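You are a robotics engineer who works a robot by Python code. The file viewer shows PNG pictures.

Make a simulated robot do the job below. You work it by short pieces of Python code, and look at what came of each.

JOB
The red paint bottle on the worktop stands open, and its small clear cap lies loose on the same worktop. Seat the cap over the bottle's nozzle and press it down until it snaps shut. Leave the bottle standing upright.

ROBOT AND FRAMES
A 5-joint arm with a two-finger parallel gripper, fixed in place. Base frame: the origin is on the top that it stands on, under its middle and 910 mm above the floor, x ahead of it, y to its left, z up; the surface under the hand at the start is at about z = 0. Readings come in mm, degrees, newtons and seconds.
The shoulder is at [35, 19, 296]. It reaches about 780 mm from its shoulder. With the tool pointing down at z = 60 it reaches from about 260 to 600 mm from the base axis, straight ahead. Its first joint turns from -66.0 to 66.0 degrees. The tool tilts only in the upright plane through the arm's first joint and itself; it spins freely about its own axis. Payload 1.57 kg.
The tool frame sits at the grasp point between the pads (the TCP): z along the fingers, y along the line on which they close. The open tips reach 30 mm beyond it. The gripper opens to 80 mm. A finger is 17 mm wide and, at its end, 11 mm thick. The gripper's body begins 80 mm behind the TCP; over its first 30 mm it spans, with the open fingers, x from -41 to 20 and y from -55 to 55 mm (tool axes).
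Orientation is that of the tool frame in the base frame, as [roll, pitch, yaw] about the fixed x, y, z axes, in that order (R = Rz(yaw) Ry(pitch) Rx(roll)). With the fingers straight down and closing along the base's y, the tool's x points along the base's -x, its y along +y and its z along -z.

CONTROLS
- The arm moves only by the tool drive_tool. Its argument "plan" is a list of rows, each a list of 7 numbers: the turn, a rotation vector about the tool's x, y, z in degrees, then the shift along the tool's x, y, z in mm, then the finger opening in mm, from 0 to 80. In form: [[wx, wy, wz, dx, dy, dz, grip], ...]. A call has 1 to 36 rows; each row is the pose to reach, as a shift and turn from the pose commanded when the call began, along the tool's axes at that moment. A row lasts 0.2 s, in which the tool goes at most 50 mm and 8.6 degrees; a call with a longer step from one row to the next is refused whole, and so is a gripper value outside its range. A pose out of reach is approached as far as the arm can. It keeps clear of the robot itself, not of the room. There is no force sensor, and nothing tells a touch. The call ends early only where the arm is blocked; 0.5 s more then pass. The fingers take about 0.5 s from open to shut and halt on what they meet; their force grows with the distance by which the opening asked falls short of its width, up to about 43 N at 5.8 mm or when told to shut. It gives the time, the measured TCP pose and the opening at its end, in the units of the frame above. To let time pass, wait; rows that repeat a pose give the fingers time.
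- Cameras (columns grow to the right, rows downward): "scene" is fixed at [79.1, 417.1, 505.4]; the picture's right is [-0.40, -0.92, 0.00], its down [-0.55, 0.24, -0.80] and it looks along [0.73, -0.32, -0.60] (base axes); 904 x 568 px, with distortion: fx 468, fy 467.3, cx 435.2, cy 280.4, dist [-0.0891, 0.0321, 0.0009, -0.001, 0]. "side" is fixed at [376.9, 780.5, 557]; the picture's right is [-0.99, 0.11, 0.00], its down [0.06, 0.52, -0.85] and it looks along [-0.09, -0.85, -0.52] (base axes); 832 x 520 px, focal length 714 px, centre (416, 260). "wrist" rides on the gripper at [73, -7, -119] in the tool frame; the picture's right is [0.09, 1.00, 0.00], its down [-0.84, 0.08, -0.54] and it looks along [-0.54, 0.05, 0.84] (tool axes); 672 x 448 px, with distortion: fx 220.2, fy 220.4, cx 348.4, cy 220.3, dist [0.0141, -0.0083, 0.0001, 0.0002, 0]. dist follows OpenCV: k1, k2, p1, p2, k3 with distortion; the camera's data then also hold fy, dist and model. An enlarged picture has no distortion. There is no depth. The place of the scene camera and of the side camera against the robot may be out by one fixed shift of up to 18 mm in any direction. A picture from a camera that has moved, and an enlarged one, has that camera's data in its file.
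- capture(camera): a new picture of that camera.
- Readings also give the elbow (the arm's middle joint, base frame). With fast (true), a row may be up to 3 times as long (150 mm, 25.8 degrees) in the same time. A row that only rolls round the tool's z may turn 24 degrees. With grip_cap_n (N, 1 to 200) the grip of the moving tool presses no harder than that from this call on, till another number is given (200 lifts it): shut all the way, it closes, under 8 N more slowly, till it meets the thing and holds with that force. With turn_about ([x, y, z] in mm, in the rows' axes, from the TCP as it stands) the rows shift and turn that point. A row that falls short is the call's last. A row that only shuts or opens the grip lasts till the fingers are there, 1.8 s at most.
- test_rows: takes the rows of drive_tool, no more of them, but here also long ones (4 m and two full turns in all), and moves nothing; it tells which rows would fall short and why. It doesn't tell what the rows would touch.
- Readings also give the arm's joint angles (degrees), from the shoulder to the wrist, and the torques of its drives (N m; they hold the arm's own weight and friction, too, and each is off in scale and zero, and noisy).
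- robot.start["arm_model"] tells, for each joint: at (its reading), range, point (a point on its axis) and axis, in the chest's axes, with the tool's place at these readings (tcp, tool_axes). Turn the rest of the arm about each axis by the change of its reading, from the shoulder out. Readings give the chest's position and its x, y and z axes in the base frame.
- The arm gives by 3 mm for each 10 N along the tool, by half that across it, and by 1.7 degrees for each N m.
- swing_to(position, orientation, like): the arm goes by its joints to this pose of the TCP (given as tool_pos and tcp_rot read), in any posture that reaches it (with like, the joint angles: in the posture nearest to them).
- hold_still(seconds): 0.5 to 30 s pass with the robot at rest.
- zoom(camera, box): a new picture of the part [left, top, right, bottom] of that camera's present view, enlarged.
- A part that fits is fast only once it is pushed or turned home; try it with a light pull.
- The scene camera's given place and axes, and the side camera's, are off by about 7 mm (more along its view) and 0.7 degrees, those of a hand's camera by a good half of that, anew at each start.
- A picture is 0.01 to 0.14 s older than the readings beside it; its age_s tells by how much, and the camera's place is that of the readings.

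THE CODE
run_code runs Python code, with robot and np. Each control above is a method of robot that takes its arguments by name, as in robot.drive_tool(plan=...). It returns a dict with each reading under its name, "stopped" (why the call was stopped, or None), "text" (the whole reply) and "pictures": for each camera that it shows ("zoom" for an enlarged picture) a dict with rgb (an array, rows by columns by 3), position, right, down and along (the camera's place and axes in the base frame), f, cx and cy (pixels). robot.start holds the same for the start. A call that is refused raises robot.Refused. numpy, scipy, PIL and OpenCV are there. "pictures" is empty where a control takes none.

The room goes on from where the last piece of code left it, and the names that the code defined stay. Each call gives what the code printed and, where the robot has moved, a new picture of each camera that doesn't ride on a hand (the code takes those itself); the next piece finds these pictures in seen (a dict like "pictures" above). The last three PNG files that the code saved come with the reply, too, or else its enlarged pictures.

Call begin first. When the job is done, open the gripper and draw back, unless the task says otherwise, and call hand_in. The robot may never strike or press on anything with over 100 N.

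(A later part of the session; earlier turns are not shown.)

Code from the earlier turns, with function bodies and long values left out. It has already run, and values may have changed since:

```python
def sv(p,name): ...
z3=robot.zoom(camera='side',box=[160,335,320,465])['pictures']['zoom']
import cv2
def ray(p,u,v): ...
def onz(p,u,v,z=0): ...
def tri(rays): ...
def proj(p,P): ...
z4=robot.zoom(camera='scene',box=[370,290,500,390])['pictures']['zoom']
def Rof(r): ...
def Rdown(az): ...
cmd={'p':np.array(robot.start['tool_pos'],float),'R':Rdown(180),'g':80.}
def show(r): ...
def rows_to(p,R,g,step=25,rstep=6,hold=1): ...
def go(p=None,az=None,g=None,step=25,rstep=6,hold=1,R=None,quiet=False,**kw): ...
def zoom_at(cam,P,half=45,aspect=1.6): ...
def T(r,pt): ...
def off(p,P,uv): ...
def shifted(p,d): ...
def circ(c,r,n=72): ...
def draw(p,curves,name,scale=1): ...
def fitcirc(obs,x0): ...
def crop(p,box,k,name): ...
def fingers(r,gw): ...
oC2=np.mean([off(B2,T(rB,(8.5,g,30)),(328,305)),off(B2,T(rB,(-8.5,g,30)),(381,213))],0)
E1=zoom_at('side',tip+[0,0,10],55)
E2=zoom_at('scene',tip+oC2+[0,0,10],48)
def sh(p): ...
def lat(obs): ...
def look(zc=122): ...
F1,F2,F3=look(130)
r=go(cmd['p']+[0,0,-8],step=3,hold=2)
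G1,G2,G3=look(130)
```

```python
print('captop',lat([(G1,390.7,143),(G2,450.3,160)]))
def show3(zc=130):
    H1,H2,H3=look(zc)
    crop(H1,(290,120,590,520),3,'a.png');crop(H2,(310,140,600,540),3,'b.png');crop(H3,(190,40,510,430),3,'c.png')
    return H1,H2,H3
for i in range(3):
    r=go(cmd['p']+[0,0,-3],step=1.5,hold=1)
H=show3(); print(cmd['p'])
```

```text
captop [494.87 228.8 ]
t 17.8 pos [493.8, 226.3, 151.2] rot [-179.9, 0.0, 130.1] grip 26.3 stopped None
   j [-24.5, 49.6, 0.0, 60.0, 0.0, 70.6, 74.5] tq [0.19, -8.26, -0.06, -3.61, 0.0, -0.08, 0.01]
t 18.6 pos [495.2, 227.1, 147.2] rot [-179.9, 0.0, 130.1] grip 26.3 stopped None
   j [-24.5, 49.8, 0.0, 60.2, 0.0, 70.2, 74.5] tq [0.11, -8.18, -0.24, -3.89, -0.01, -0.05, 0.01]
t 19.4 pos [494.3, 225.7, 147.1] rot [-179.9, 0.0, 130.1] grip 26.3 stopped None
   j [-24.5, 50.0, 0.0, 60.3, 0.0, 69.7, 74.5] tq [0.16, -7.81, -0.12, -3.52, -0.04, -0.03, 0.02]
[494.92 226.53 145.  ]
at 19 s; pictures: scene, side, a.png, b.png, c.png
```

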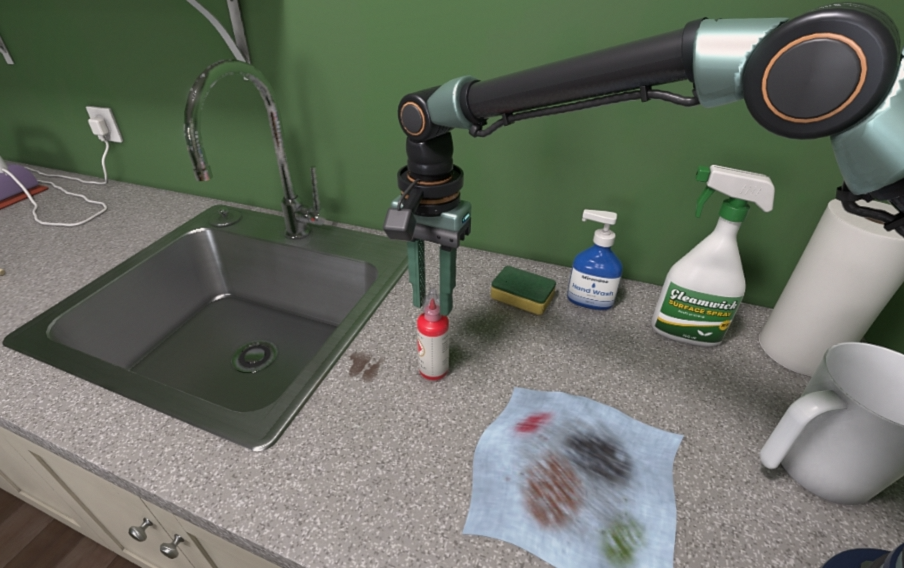

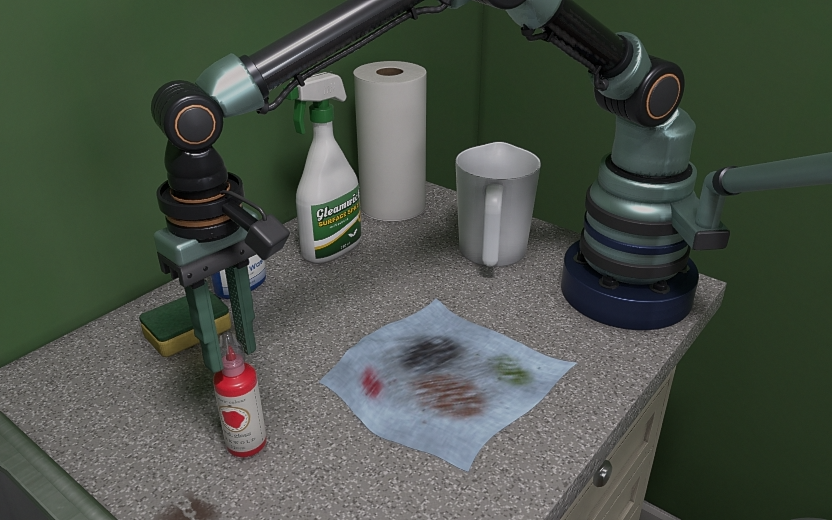

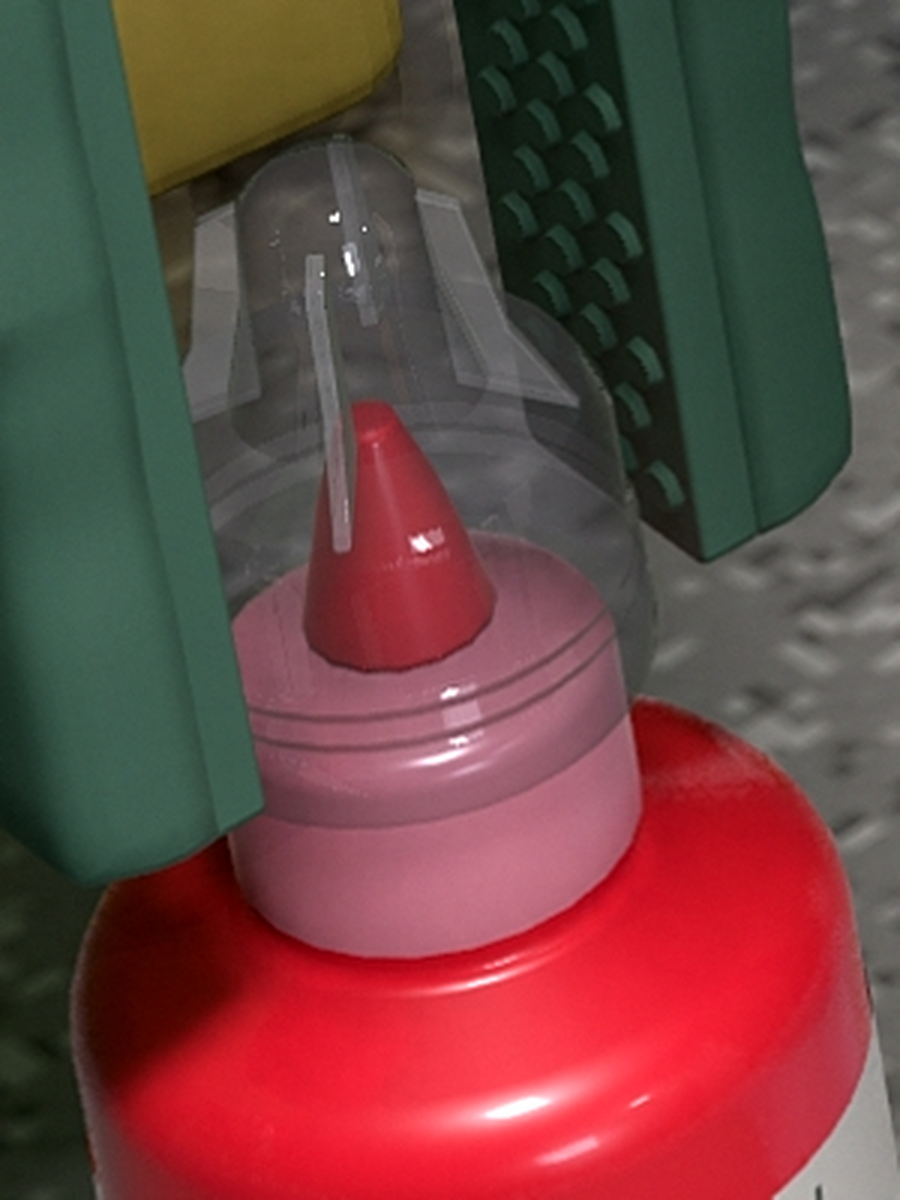

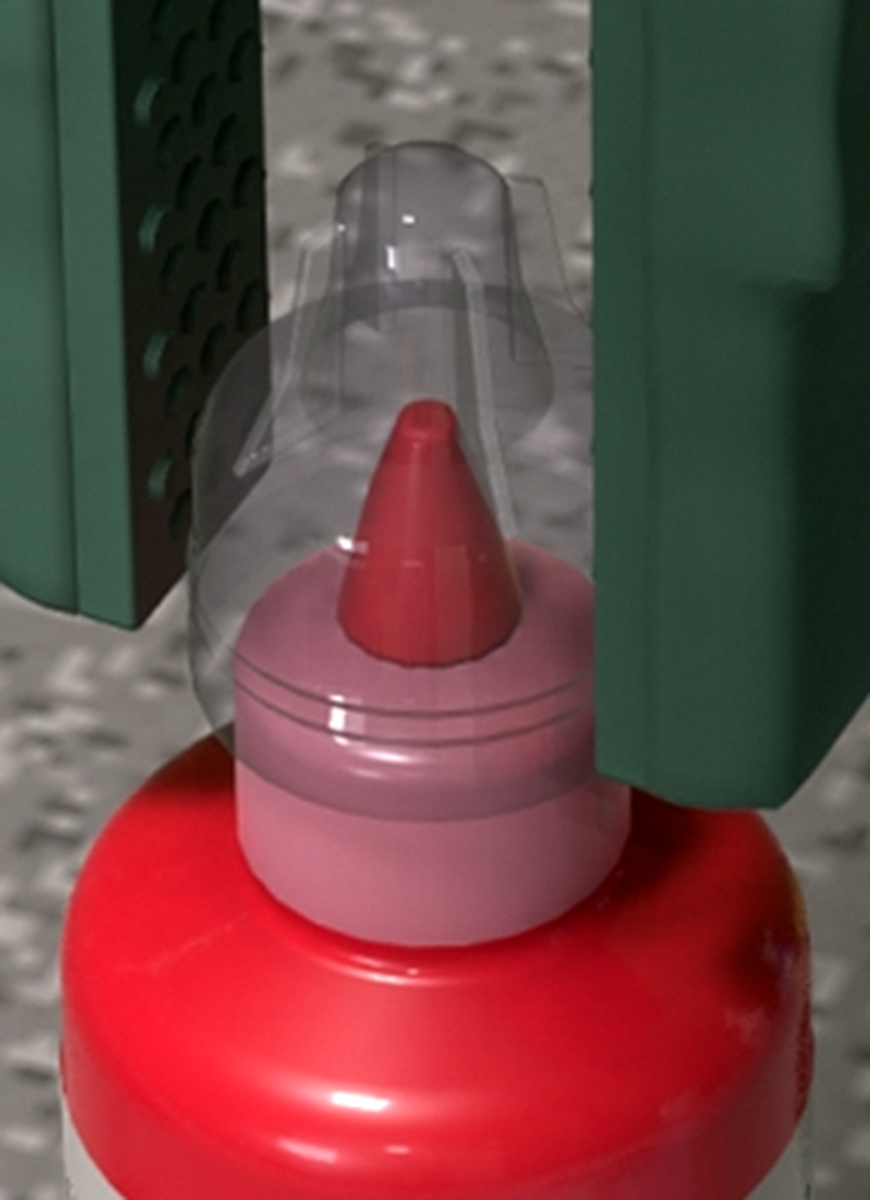

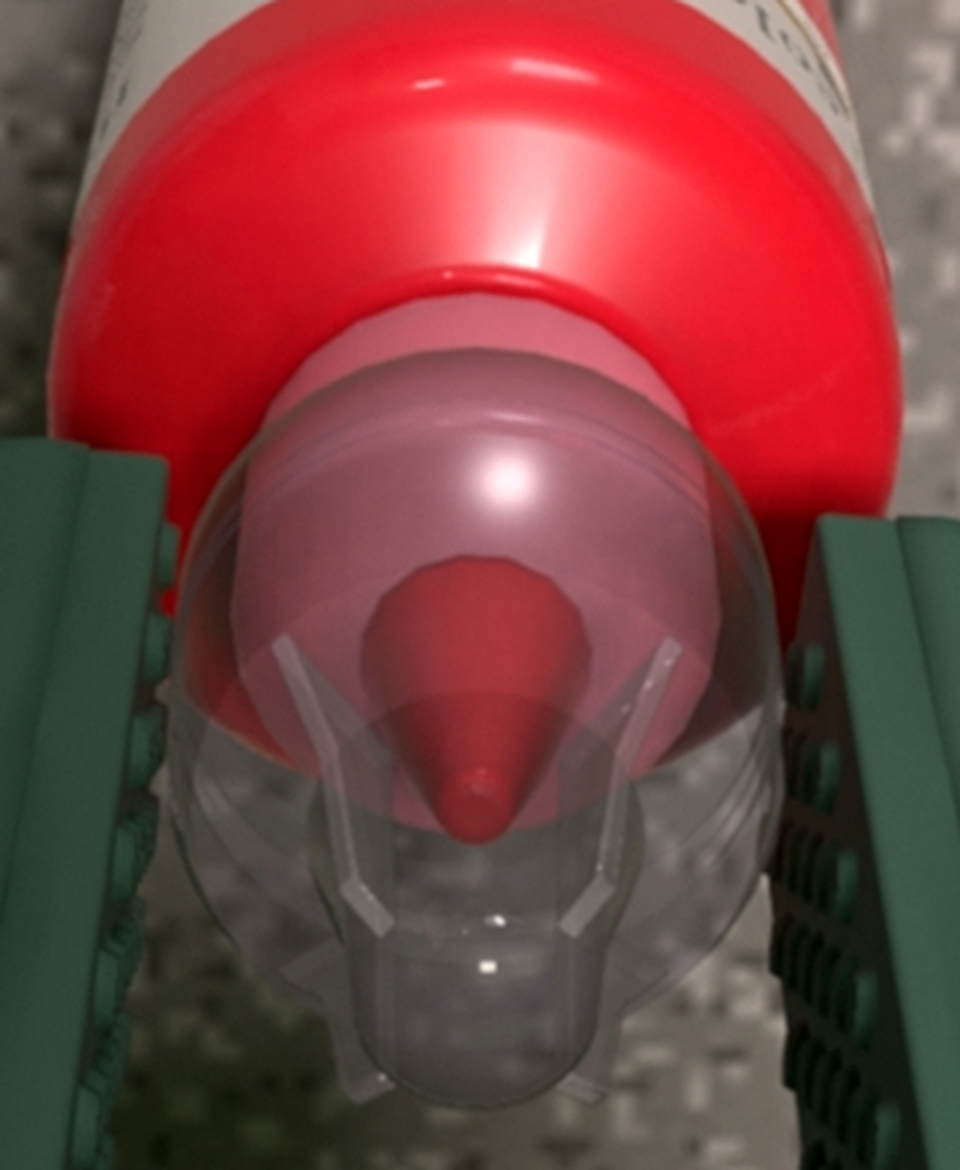

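```python
def force(r): return (r['joint torques'][1]+8.3)/0.51
for i in range(5):
    r=go(cmd['p']+[0,0,-2],step=1,hold=1); print('  cmd z',cmd['p'][2],'F~',round(force(r),1))
    if force(r)>6: break
H=show3(); print(cmd['p'])
```

```text
t 20.0 pos [494.8, 226.3, 142.6] rot [-179.9, 0.0, 130.1] grip 26.3 stopped None
   j [-24.6, 50.2, 0.0, 60.4, 0.0, 69.5, 74.5] tq [0.06, -8.64, -0.04, -3.4, 0.02, 0.05, 0.02]
  cmd z 143.0 F~ -0.7
t 20.7 pos [494.7, 225.5, 140.9] rot [-179.9, 0.0, 130.1] grip 26.3 stopped None
   j [-24.5, 50.4, 0.0, 60.6, 0.0, 69.1, 74.5] tq [0.16, -7.81, -0.05, -3.45, -0.03, -0.03, 0.01]
  cmd z 141.0 F~ 1.0
t 21.4 pos [494.7, 226.4, 139.3] rot [-179.9, 0.0, 130.1] grip 26.3 stopped None
   j [-24.6, 50.5, 0.0, 60.7, 0.0, 68.9, 74.5] tq [0.23, -8.15, -0.16, -3.61, -0.04, 0.01, 0.01]
  cmd z 139.0 F~ 0.3
t 22.1 pos [496.0, 227.1, 138.2] rot [-179.9, 0.0, 130.1] grip 26.3 stopped None
   j [-24.6, 50.7, 0.0, 60.7, 0.0, 68.7, 74.5] tq [0.28, -8.21, -0.08, -3.66, 0.01, -0.05, 0.02]
  cmd z 137.0 F~ 0.2
t 22.8 pos [495.5, 226.1, 134.8] rot [-179.9, 0.0, 130.1] grip 26.3 stopped None
   j [-24.6, 50.9, 0.0, 60.8, 0.0, 68.4, 74.5] tq [0.17, -8.02, -0.21, -3.55, -0.02, -0.16, -0.02]
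  cmd z 135.0 F~ 0.5
[494.92 226.53 135.  ]
at 23 s; pictures: scene, side, a.png, b.png, c.png
```

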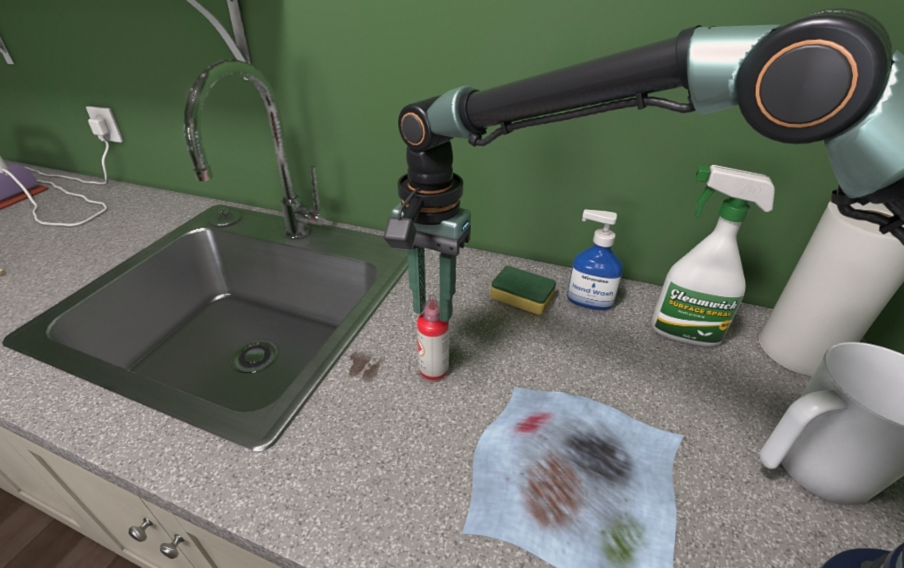

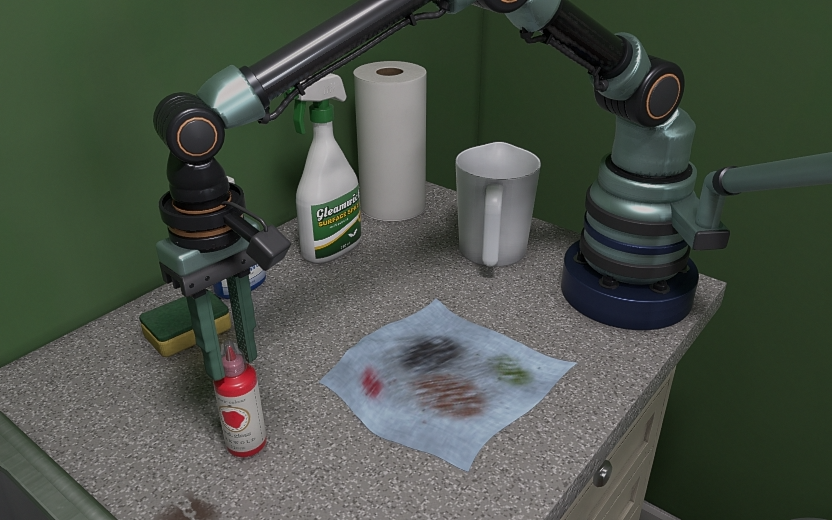

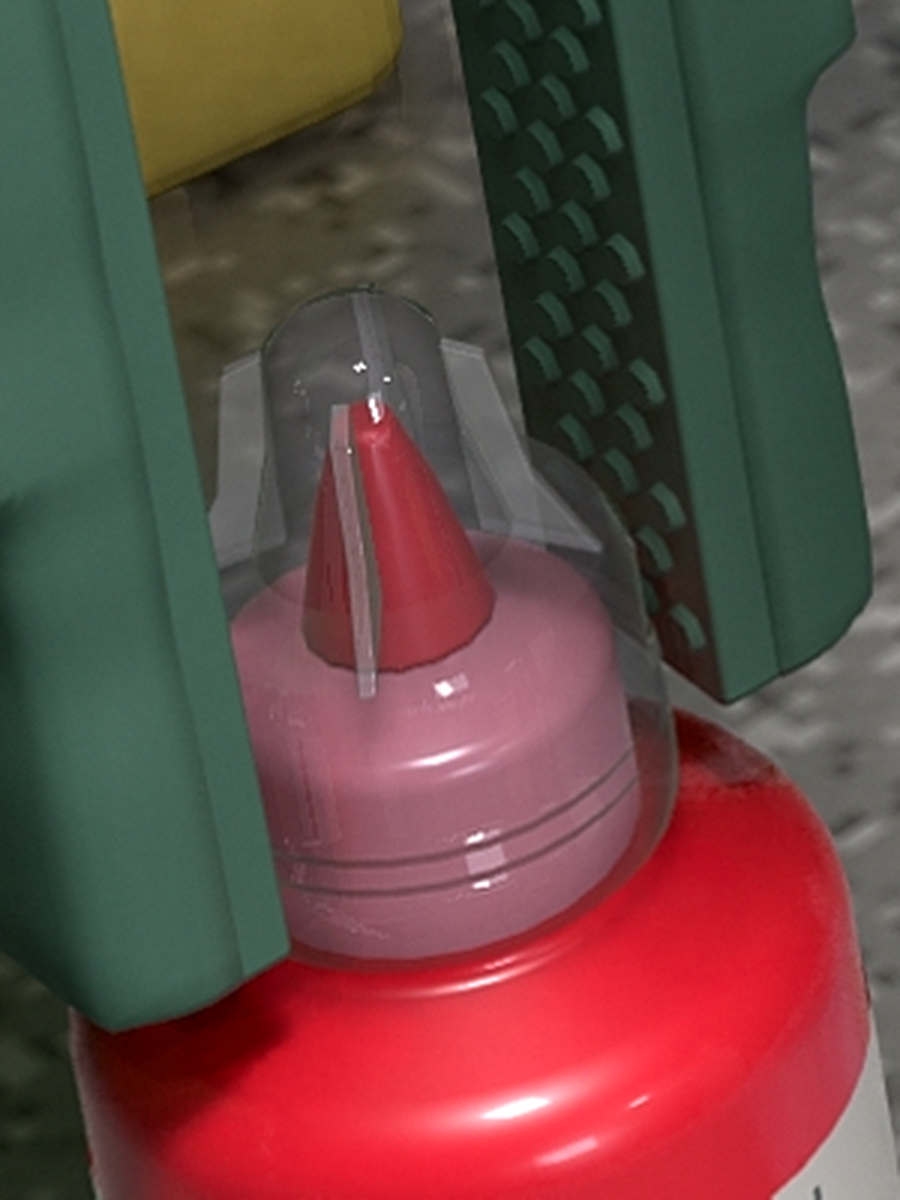

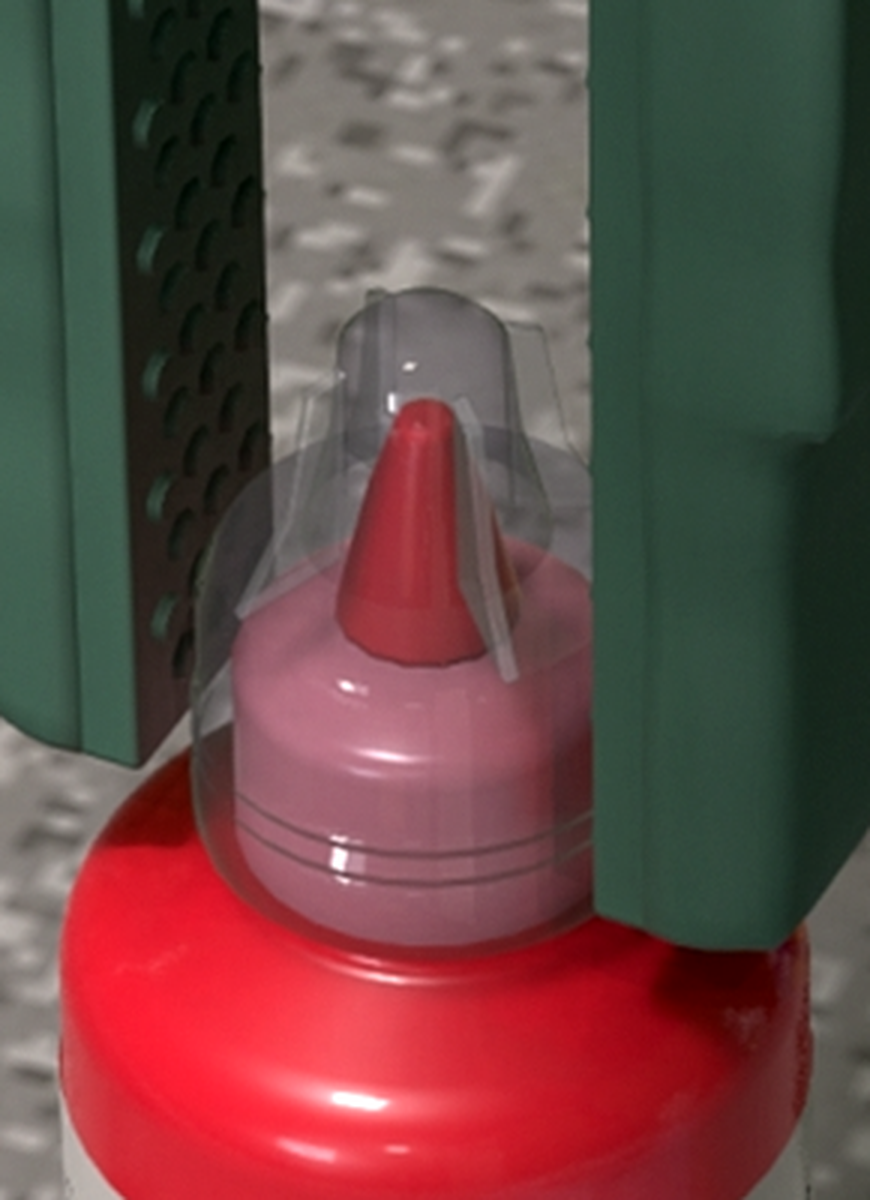

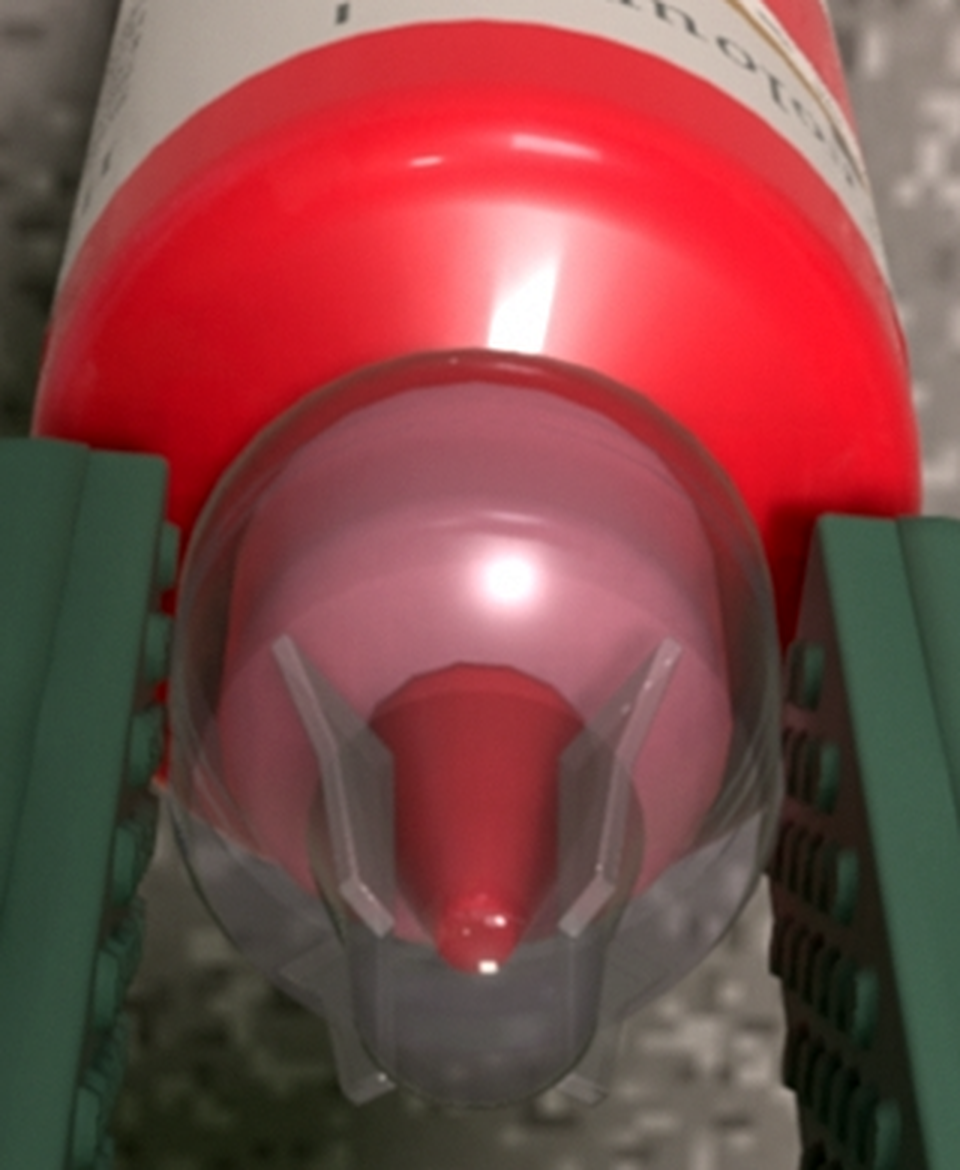

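```python
for i in range(7):
    r=go(cmd['p']+[0,0,-1],step=1,hold=1); print('  cmd z',cmd['p'][2],'F~',round(force(r),1))
    if force(r)>6: break
H=show3(); print(cmd['p'])
```

```text
t 23.3 pos [494.6, 226.7, 134.1] rot [-179.9, 0.0, 130.1] grip 26.3 stopped None
   j [-24.6, 51.0, 0.0, 60.9, 0.0, 68.2, 74.5] tq [0.12, -8.1, -0.26, -3.63, -0.01, -0.16, 0.02]
  cmd z 134.0 F~ 0.4
t 23.8 pos [494.6, 226.7, 133.9] rot [-179.9, 0.0, 130.1] grip 26.3 stopped None
   j [-24.6, 51.0, 0.0, 60.9, 0.0, 68.2, 74.5] tq [0.07, -8.42, -0.15, -3.8, 0.0, -0.03, 0.01]
  cmd z 133.0 F~ -0.2
t 24.3 pos [495.2, 226.7, 132.9] rot [-179.9, 0.0, 130.1] grip 26.3 stopped None
   j [-24.6, 51.1, 0.0, 60.9, 0.0, 68.1, 74.5] tq [0.14, -8.05, -0.24, -3.66, 0.01, -0.1, 0.01]
  cmd z 132.0 F~ 0.5
t 24.9 pos [494.3, 225.8, 132.0] rot [-179.9, 0.0, 130.1] grip 26.3 stopped None
   j [-24.6, 51.1, 0.0, 61.1, 0.0, 67.9, 74.5] tq [0.13, -7.47, -0.17, -3.55, -0.03, 0.08, -0.03]
  cmd z 131.0 F~ 1.6
t 25.4 pos [494.5, 225.8, 131.7] rot [-179.9, 0.0, 130.1] grip 26.3 stopped None
   j [-24.6, 51.2, 0.0, 61.0, 0.0, 67.9, 74.5] tq [-0.01, -6.47, -0.19, -2.82, -0.02, -0.08, 0.01]
  cmd z 130.0 F~ 3.6
t 25.9 pos [494.5, 225.8, 131.8] rot [-179.9, 0.0, 130.1] grip 26.3 stopped None
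   j [-24.6, 51.2, 0.0, 61.0, 0.0, 67.9, 74.5] tq [0.09, -6.66, -0.16, -2.79, -0.02, -0.12, 0.02]
  cmd z 129.0 F~ 3.2
t 26.4 pos [494.3, 226.1, 131.7] rot [-180.0, 0.0, 130.1] grip 26.3 stopped None
   j [-24.6, 51.1, 0.0, 61.2, 0.0, 67.7, 74.5] tq [-0.58, -5.67, -0.08, -1.95, -0.03, -0.11, 0.02]
  cmd z 128.0 F~ 5.2
[494.92 226.53 128.  ]
at 26 s; pictures: scene, side, a.png, b.png, c.png
```

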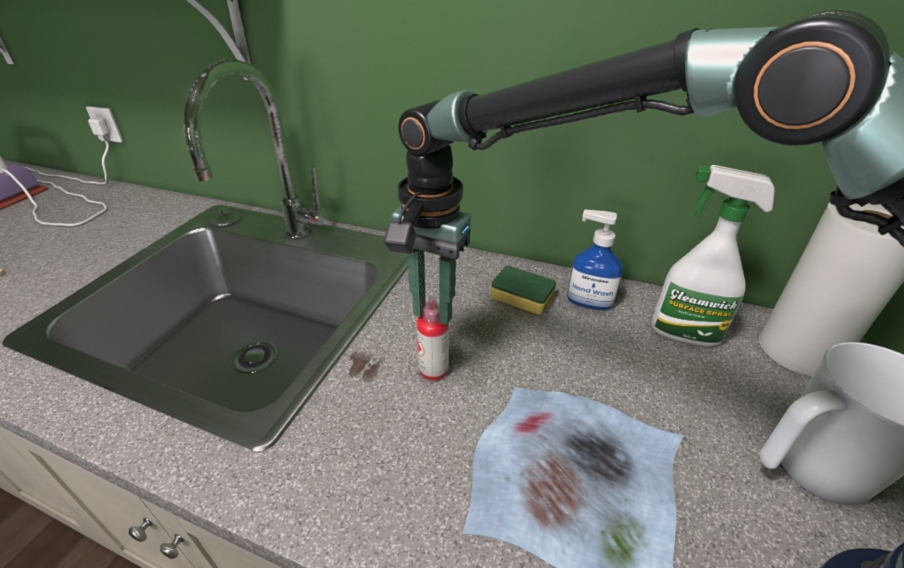

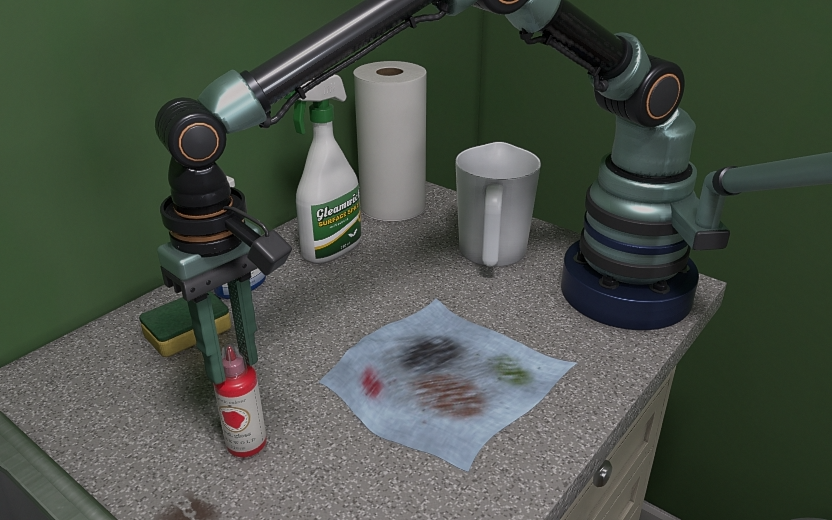

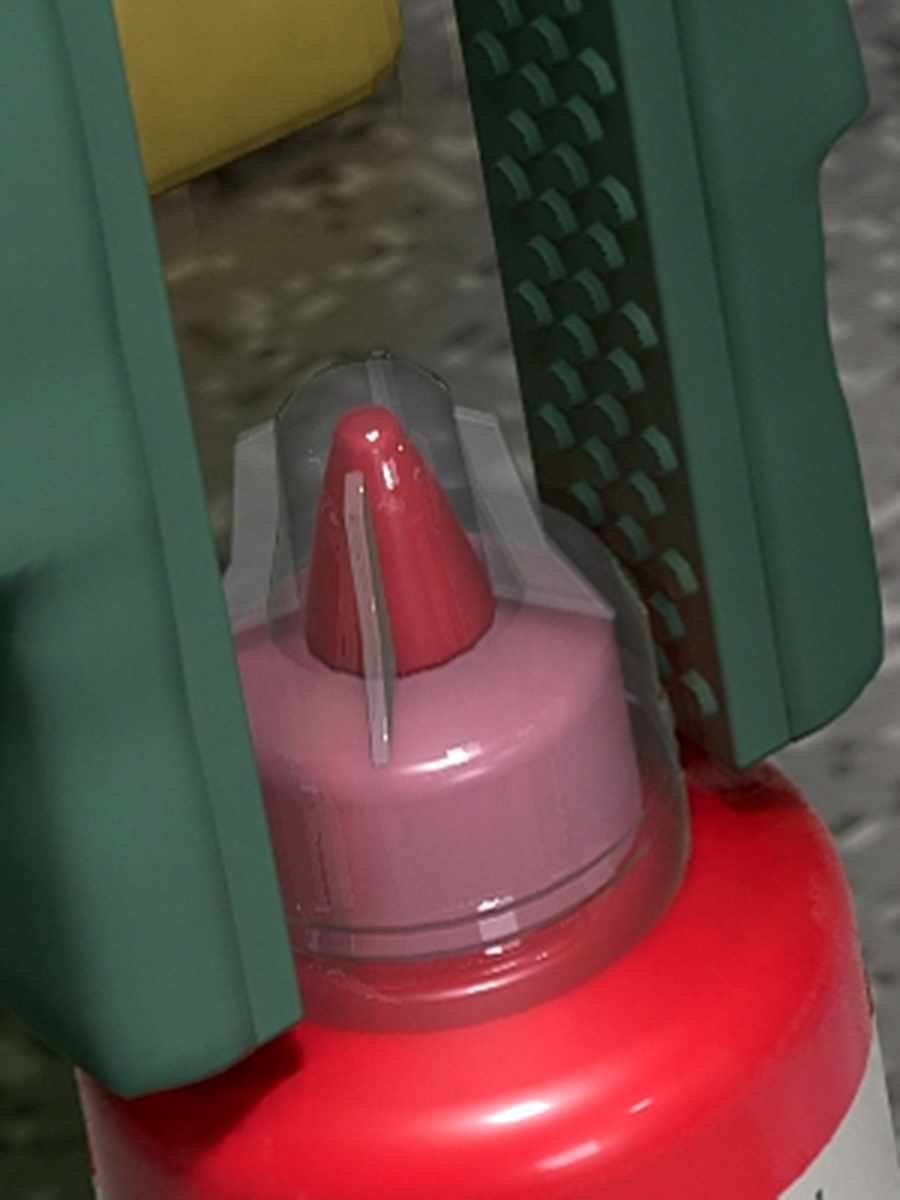

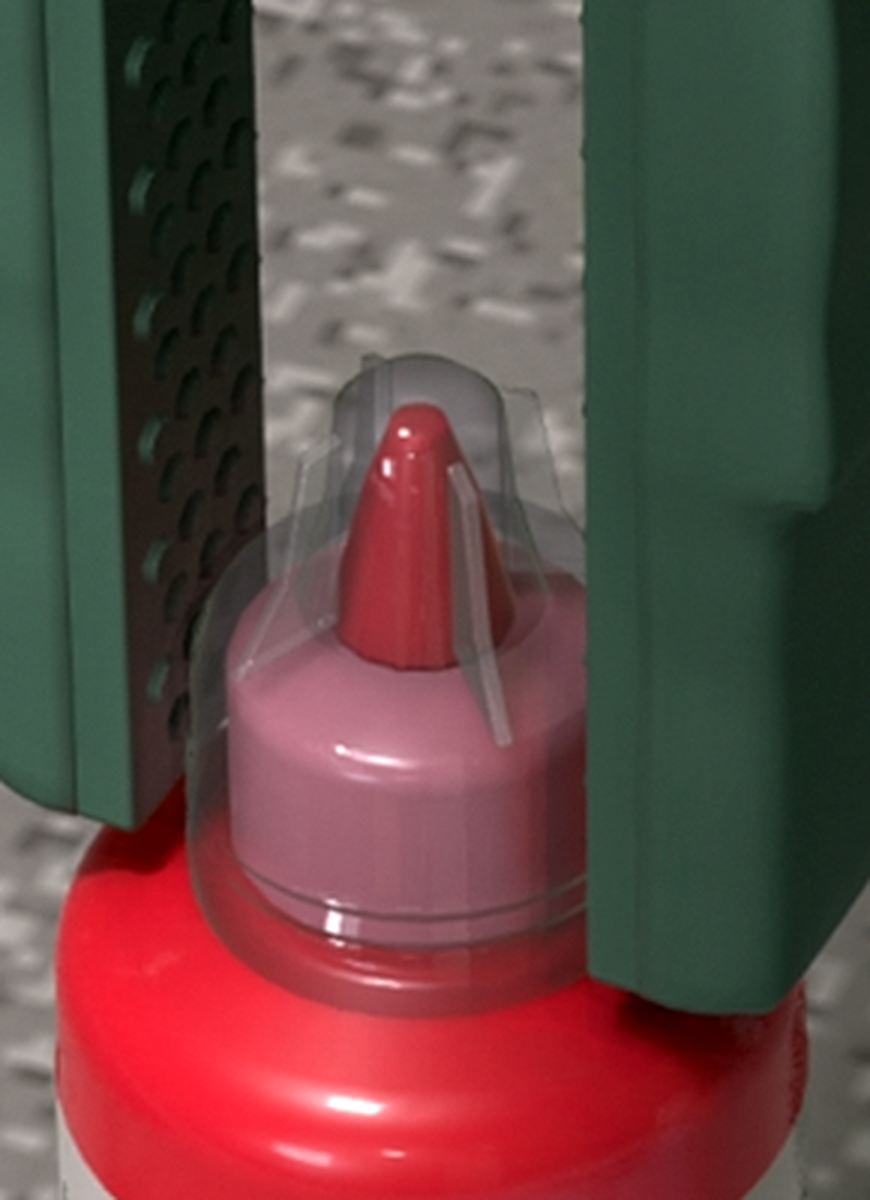

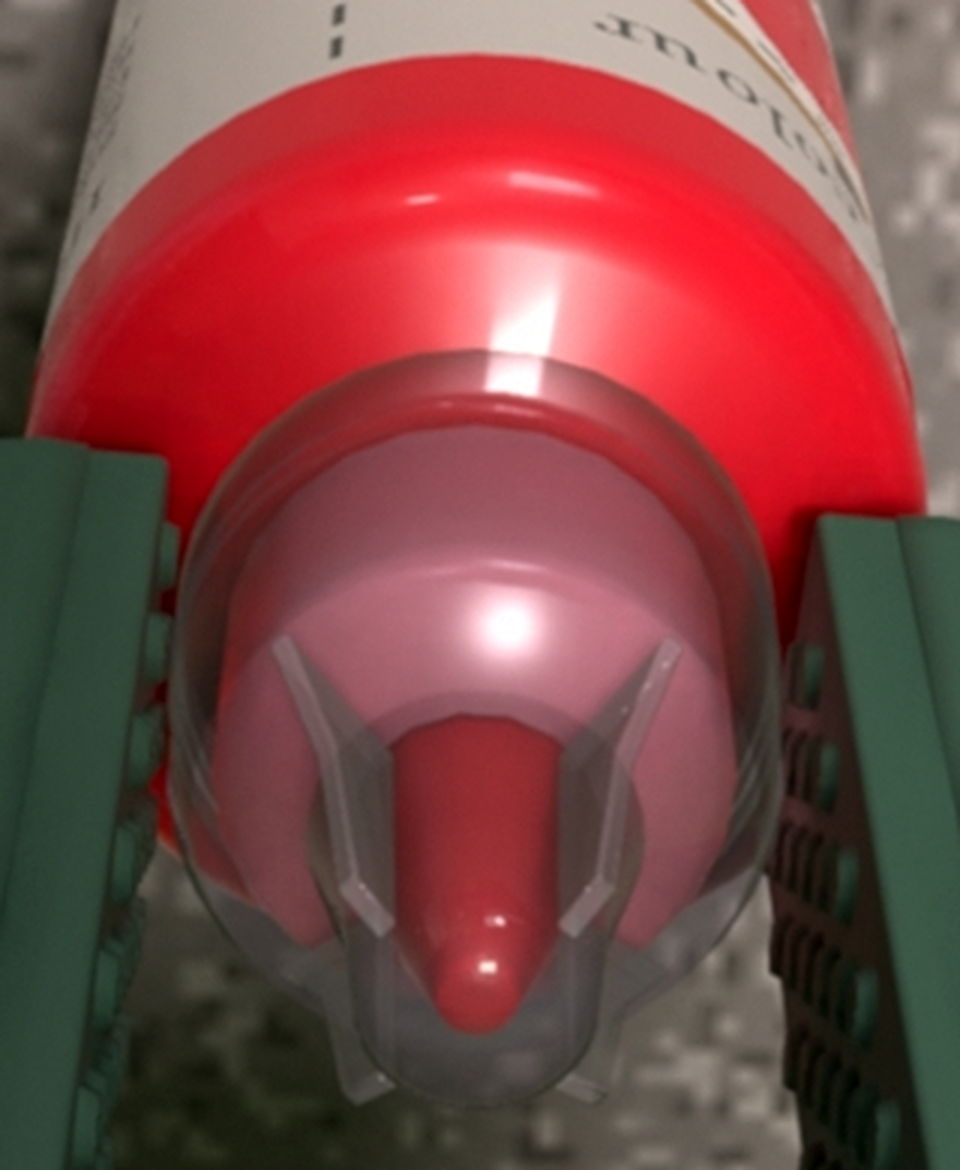

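```python
def gray(p): return cv2.cvtColor(p['rgb'],cv2.COLOR_RGB2GRAY).astype(np.float32)
def track(ref,cur,box,m=25):
    l,t,rr,b=box; tp=gray(ref)[t:b,l:rr]; g=gray(cur); l0,t0=max(l-m,0),max(t-m,0)
    res=cv2.matchTemplate(g[t0:b+m,l0:rr+m],tp,cv2.TM_CCOEFF_NORMED); _,mx,_,(x,y)=cv2.minMaxLoc(res)
    def sub(a,b,c): return 0.5*(a-c)/(a-2*b+c)
    dx=sub(*res[y,x-1:x+2]) if 0<x<res.shape[1]-1 else 0; dy=sub(*res[y-1:y+2,x]) if 0<y<res.shape[0]-1 else 0
    return np.round([x+dx+l0-l,y+dy+t0-t,mx],2)
H0=H
def meas(H):
    print('    side: finger',track(H0[0],H[0],(500,250,590,370)),'cap',track(H0[0],H[0],(365,232,460,256)),'bottle',track(H0[0],H[0],(400,475,590,519)))
    print('    scene: finger',track(H0[1],H[1],(312,300,365,415)),'cap',track(H0[1],H[1],(415,252,495,273)),'bottle',track(H0[1],H[1],(325,490,585,545)),' wrist cap',track(H0[2],H[2],(295,375,405,415)))
hist=[]
for i in range(4):
    r=go(cmd['p']+[0,0,-1.5],step=0.75,hold=1); print('  cmd z',cmd['p'][2],'F~',round(force(r),1))
    Hn=look(130); meas(Hn); hist.append(Hn)
H=show3()
```

```text
t 27.1 pos [494.7, 226.2, 131.7] rot [-180.0, 0.0, 130.1] grip 26.3 stopped None
   j [-24.6, 51.2, 0.0, 60.9, 0.0, 67.9, 74.5] tq [-0.38, -4.77, -0.14, -1.95, -0.04, -0.35, 0.02]
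  cmd z 126.5 F~ 6.9
    side: finger [-2.22  0.37  0.99] cap [-1.87  0.43  0.92] bottle [-1.55  0.13  0.99]
    scene: finger [-0.89 -0.99  1.  ] cap [-0.92 -0.94  0.98] bottle [-0.5  -1.24  1.  ]  wrist cap [-0.14 -0.06  0.99]
t 27.8 pos [494.5, 225.9, 131.7] rot [179.9, 0.0, 130.2] grip 26.3 stopped None
   j [-24.6, 51.0, 0.0, 61.3, 0.0, 67.6, 74.5] tq [-0.06, -2.73, -0.27, -0.68, -0.01, -0.15, 0.01]
  cmd z 125.0 F~ 10.9
    side: finger [-0.63 -0.74  0.99] cap [-0.29 -0.39  0.94] bottle [-0.07 -0.95  1.  ]
    scene: finger [ 1.1  -0.56  0.99] cap [ 1.12 -0.37  0.97] bottle [ 1.25 -0.41  1.  ]  wrist cap [ 0.02 -0.13  0.99]
t 28.5 pos [495.0, 226.0, 131.0] rot [180.0, 0.0, 130.2] grip 26.3 stopped None
   j [-24.6, 51.2, 0.0, 61.0, 0.0, 67.8, 74.5] tq [0.69, -1.39, -0.22, 0.38, 0.0, -0.8, 0.02]
  cmd z 123.5 F~ 13.5
    side: finger [-3.14  0.66  0.99] cap [-3.01  0.65  0.87] bottle [-2.32 -0.2   1.  ]
    scene: finger [-1.17 -0.64  0.99] cap [-1.48 -0.78  0.96] bottle [-0.82 -0.85  1.  ]  wrist cap [0.39 0.27 0.98]
t 29.2 pos [494.9, 226.1, 130.9] rot [179.9, 0.0, 130.2] grip 26.3 stopped None
   j [-24.6, 51.1, 0.0, 61.2, 0.0, 67.6, 74.5] tq [0.08, -0.44, -0.08, 0.45, -0.01, -0.6, 0.01]
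  cmd z 122.0 F~ 15.4
    side: finger [-3.48  1.65  0.98] cap [-3.72  1.    0.86] bottle [-2.38  0.1   0.99]
    scene: finger [-2.61 -1.09  0.99] cap [-2.99 -1.38  0.92] bottle [-1.73 -1.38  0.99]  wrist cap [0.55 0.6  0.96]
at 29 s; pictures: scene, side, a.png, b.png, c.png
```

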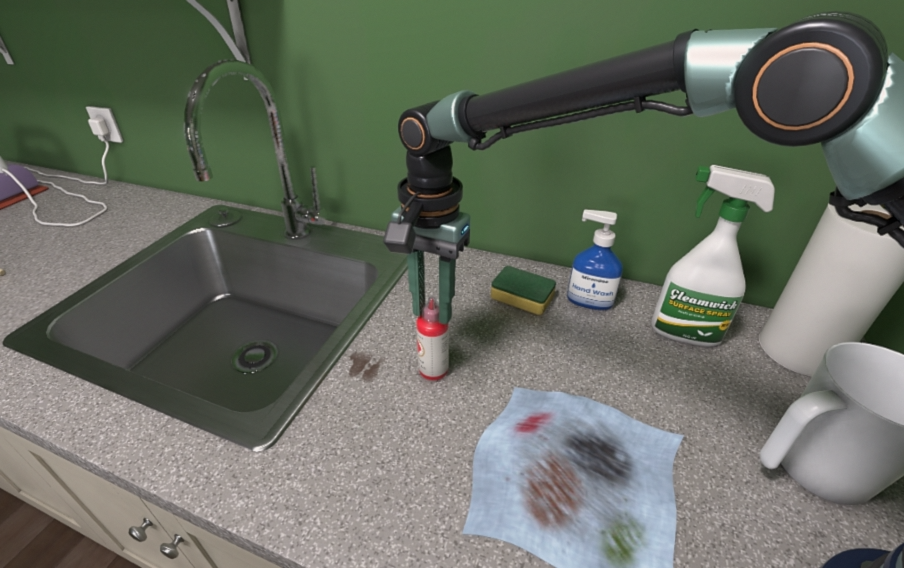

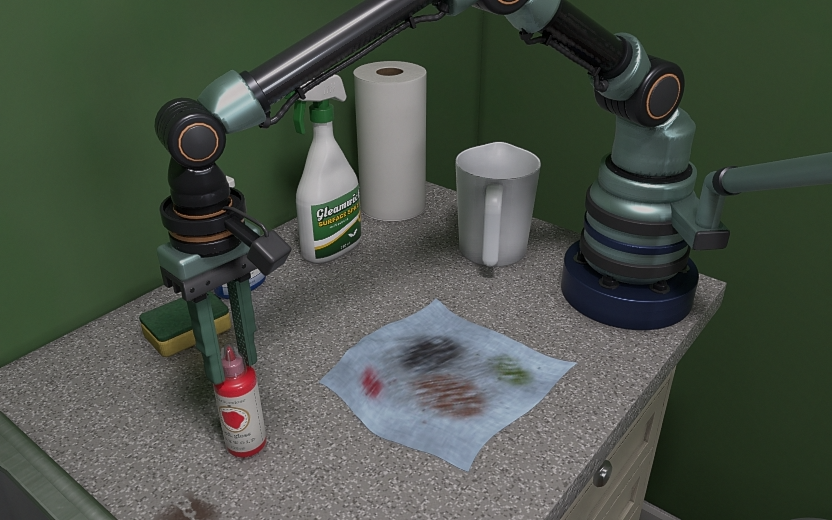

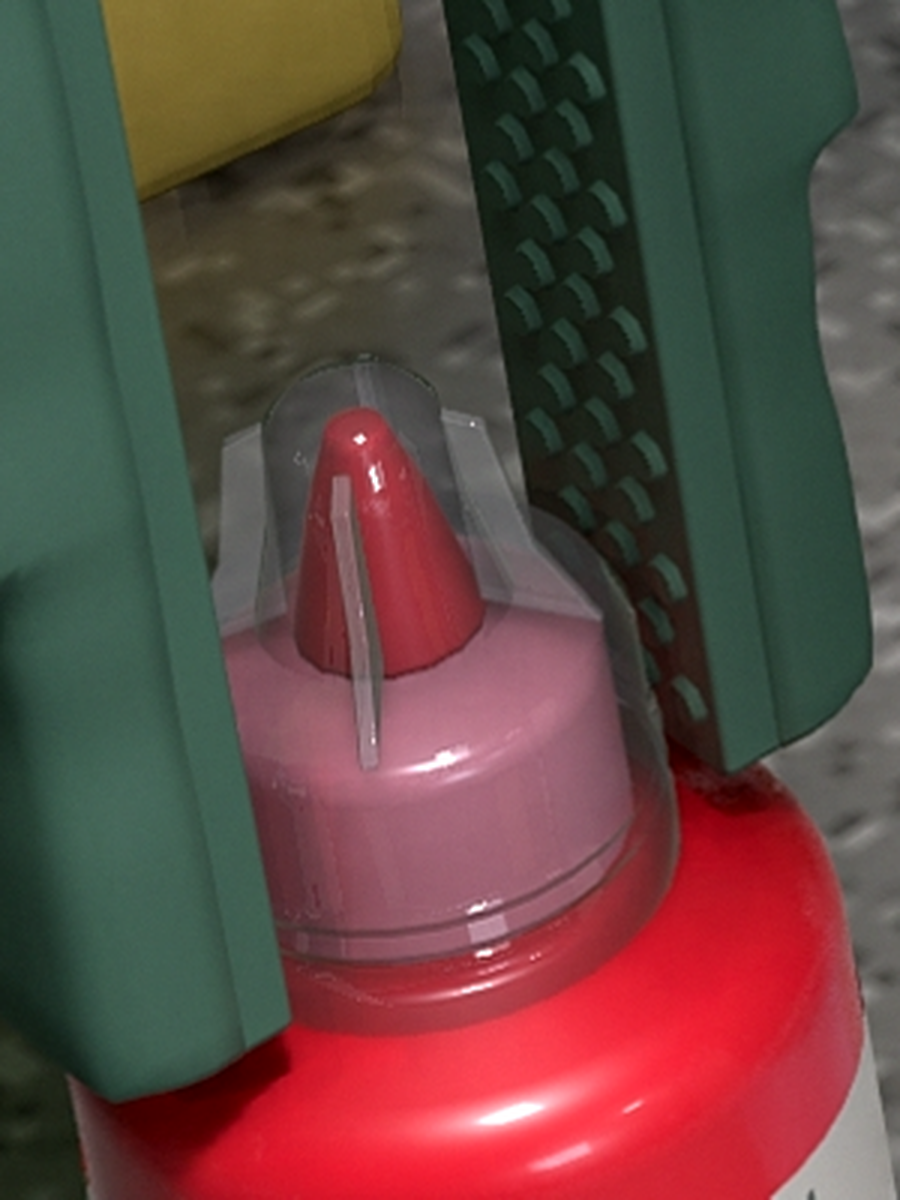

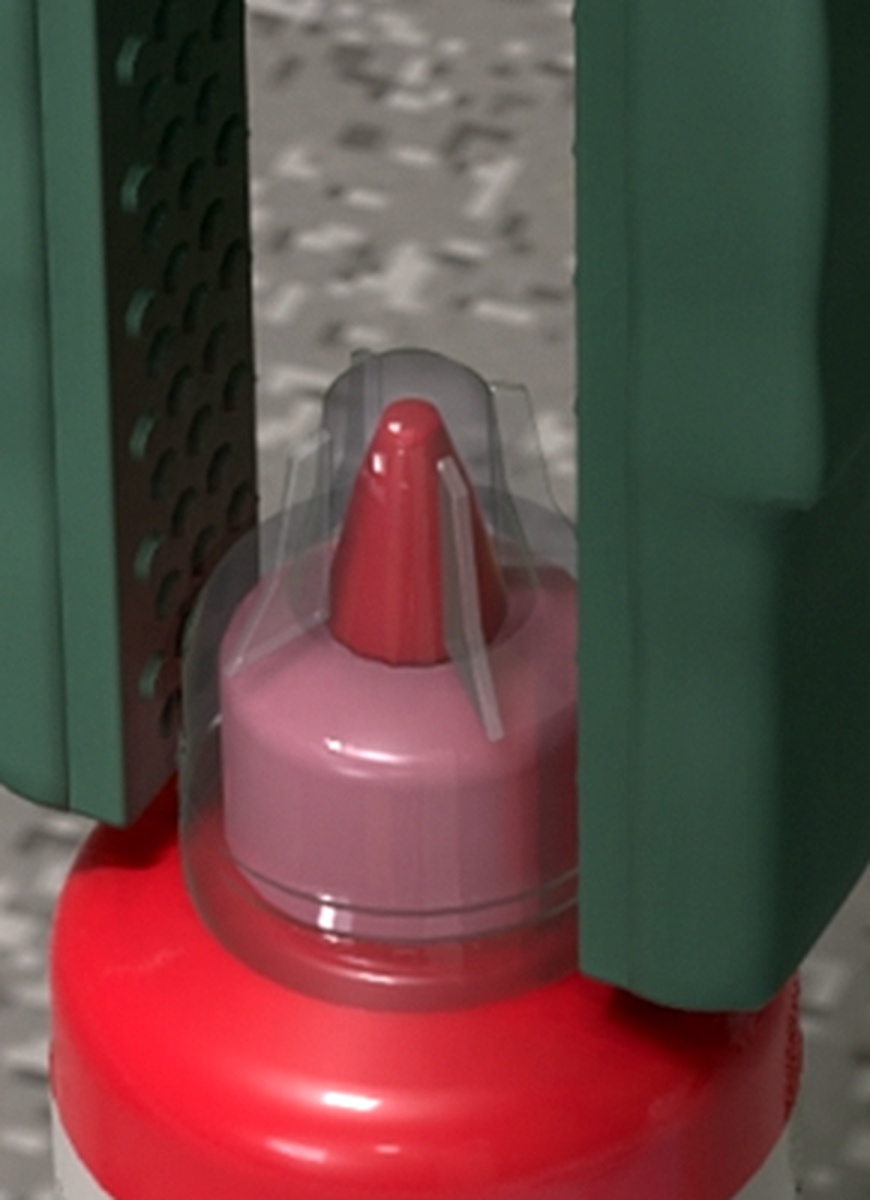

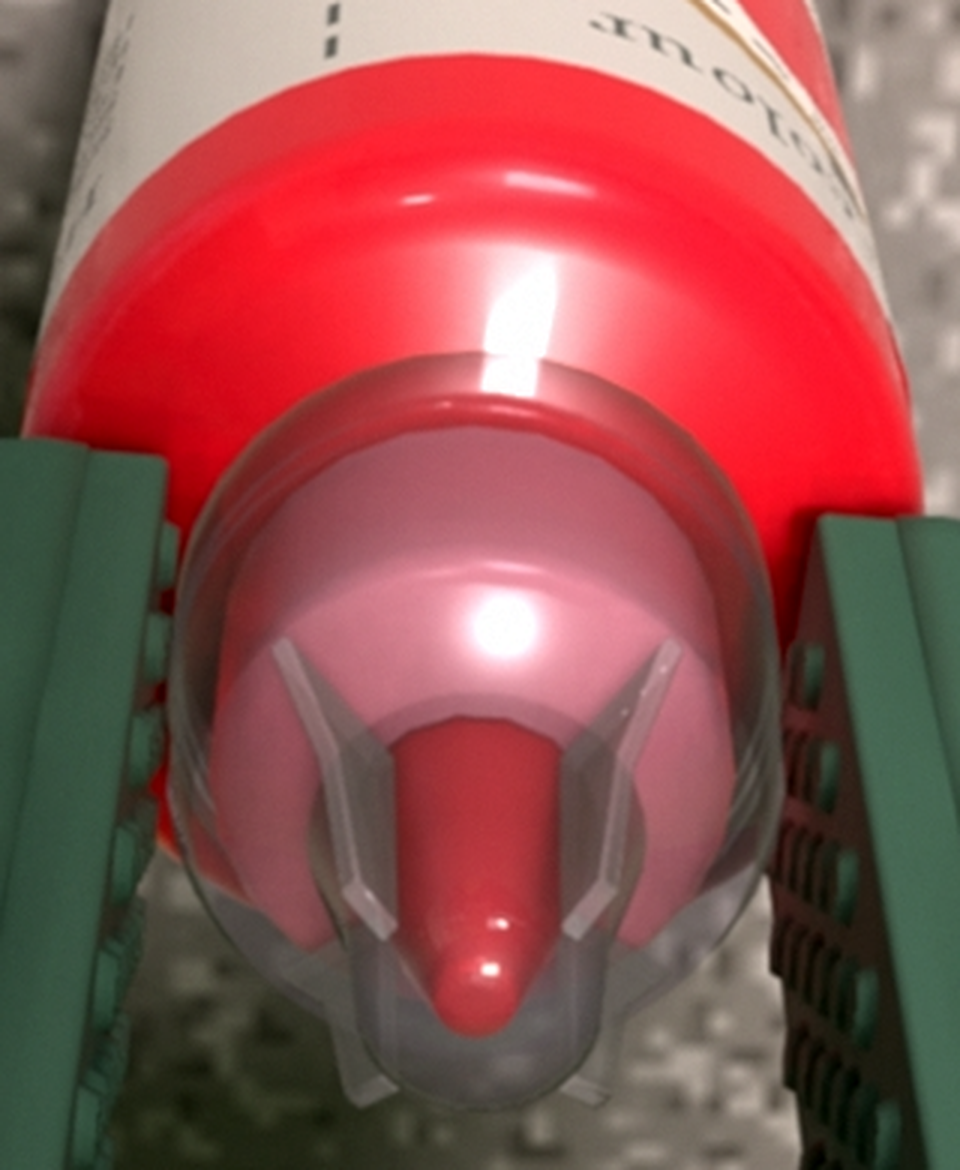

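```python
r=go(hold=3,grip_cap_n=36)
Hn=look(130); meas(Hn)
for i in range(4):
    r=go(cmd['p']+[-0.1,-0.05,-1.5],step=0.75,hold=1); print('  cmd z',cmd['p'][2],'F~',round(force(r),1))
    Hn=look(130); meas(Hn); hist.append(Hn)
    if abs(track(H0[0],Hn[0],(400,475,590,519))[0])>10 or r['stopped']: break
H=show3()
```

```text
t 30.1 pos [494.7, 226.1, 130.8] rot [179.7, 0.1, 129.9] grip 25.6 stopped None
   j [-24.6, 50.9, 0.0, 61.6, 0.0, 67.2, 74.5] tq [0.1, -0.25, -0.12, 0.65, -0.02, -0.55, 0.01]
    side: finger [-3.01  1.87  0.99] cap [-2.7   0.69  0.89] bottle [-2.03  0.12  1.  ]
    scene: finger [-0.07 -0.26  0.99] cap [-1.25 -0.81  0.97] bottle [-0.73 -1.03  1.  ]  wrist cap [0.9  0.8  0.94]
t 31.0 pos [494.8, 226.2, 130.8] rot [179.7, 0.1, 129.9] grip 25.6 stopped None
   j [-24.6, 50.9, 0.0, 61.6, 0.0, 67.2, 74.5] tq [0.02, 1.61, -0.11, 1.29, -0.01, -0.77, 0.02]
  cmd z 120.5 F~ 19.4
    side: finger [-3.82  2.18  0.98] cap [-3.59  0.99  0.87] bottle [-3.15  1.    0.99]
    scene: finger [-0.78 -0.43  0.99] cap [-1.94 -0.87  0.96] bottle [-1.28 -0.98  1.  ]  wrist cap [0.89 0.81 0.93]
t 31.9 pos [495.0, 226.2, 130.8] rot [179.7, 0.1, 129.9] grip 25.6 stopped None
   j [-24.6, 51.0, 0.0, 61.5, 0.0, 67.2, 74.5] tq [-0.05, 2.61, -0.13, 2.01, -0.01, -0.91, 0.0]
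  cmd z 119.0 F~ 21.4
    side: finger [-4.66  2.6   0.97] cap [-3.76  1.26  0.82] bottle [-3.7  1.   1. ]
    scene: finger [-1.62 -0.78  0.99] cap [-2.62 -1.1   0.94] bottle [-1.87 -1.3   1.  ]  wrist cap [0.91 0.84 0.92]
t 32.8 pos [495.2, 226.4, 130.8] rot [179.7, 0.0, 130.0] grip 25.6 stopped None
   j [-24.6, 51.0, 0.0, 61.4, 0.0, 67.2, 74.5] tq [-0.07, 3.28, -0.18, 2.65, -0.01, -0.99, 0.01]
  cmd z 117.5 F~ 22.7
    side: finger [-6.18  3.66  0.97] cap [-6.03  2.01  0.73] bottle [-4.61  1.    0.99]
    scene: finger [-2.89 -1.01  0.99] cap [-4.09 -1.56  0.9 ] bottle [-3.22 -1.81  1.  ]  wrist cap [1.33 1.07 0.91]
t 33.7 pos [495.2, 226.5, 130.5] rot [179.6, 0.1, 130.0] grip 25.6 stopped None
   j [-24.6, 50.9, 0.0, 61.6, 0.0, 67.0, 74.6] tq [-0.49, 5.19, -0.16, 3.32, -0.02, -0.92, -0.04]
  cmd z 116.0 F~ 26.5
    side: finger [-6.13  5.73  0.96] cap [-6.76  2.8   0.72] bottle [-4.44  1.    0.96]
    scene: finger [-3.92  0.05  0.99] cap [-5.11 -1.24  0.9 ] bottle [-3.93 -1.47  0.99]  wrist cap [1.96 2.44 0.89]
at 34 s; pictures: scene, side, a.png, b.png, c.png
```

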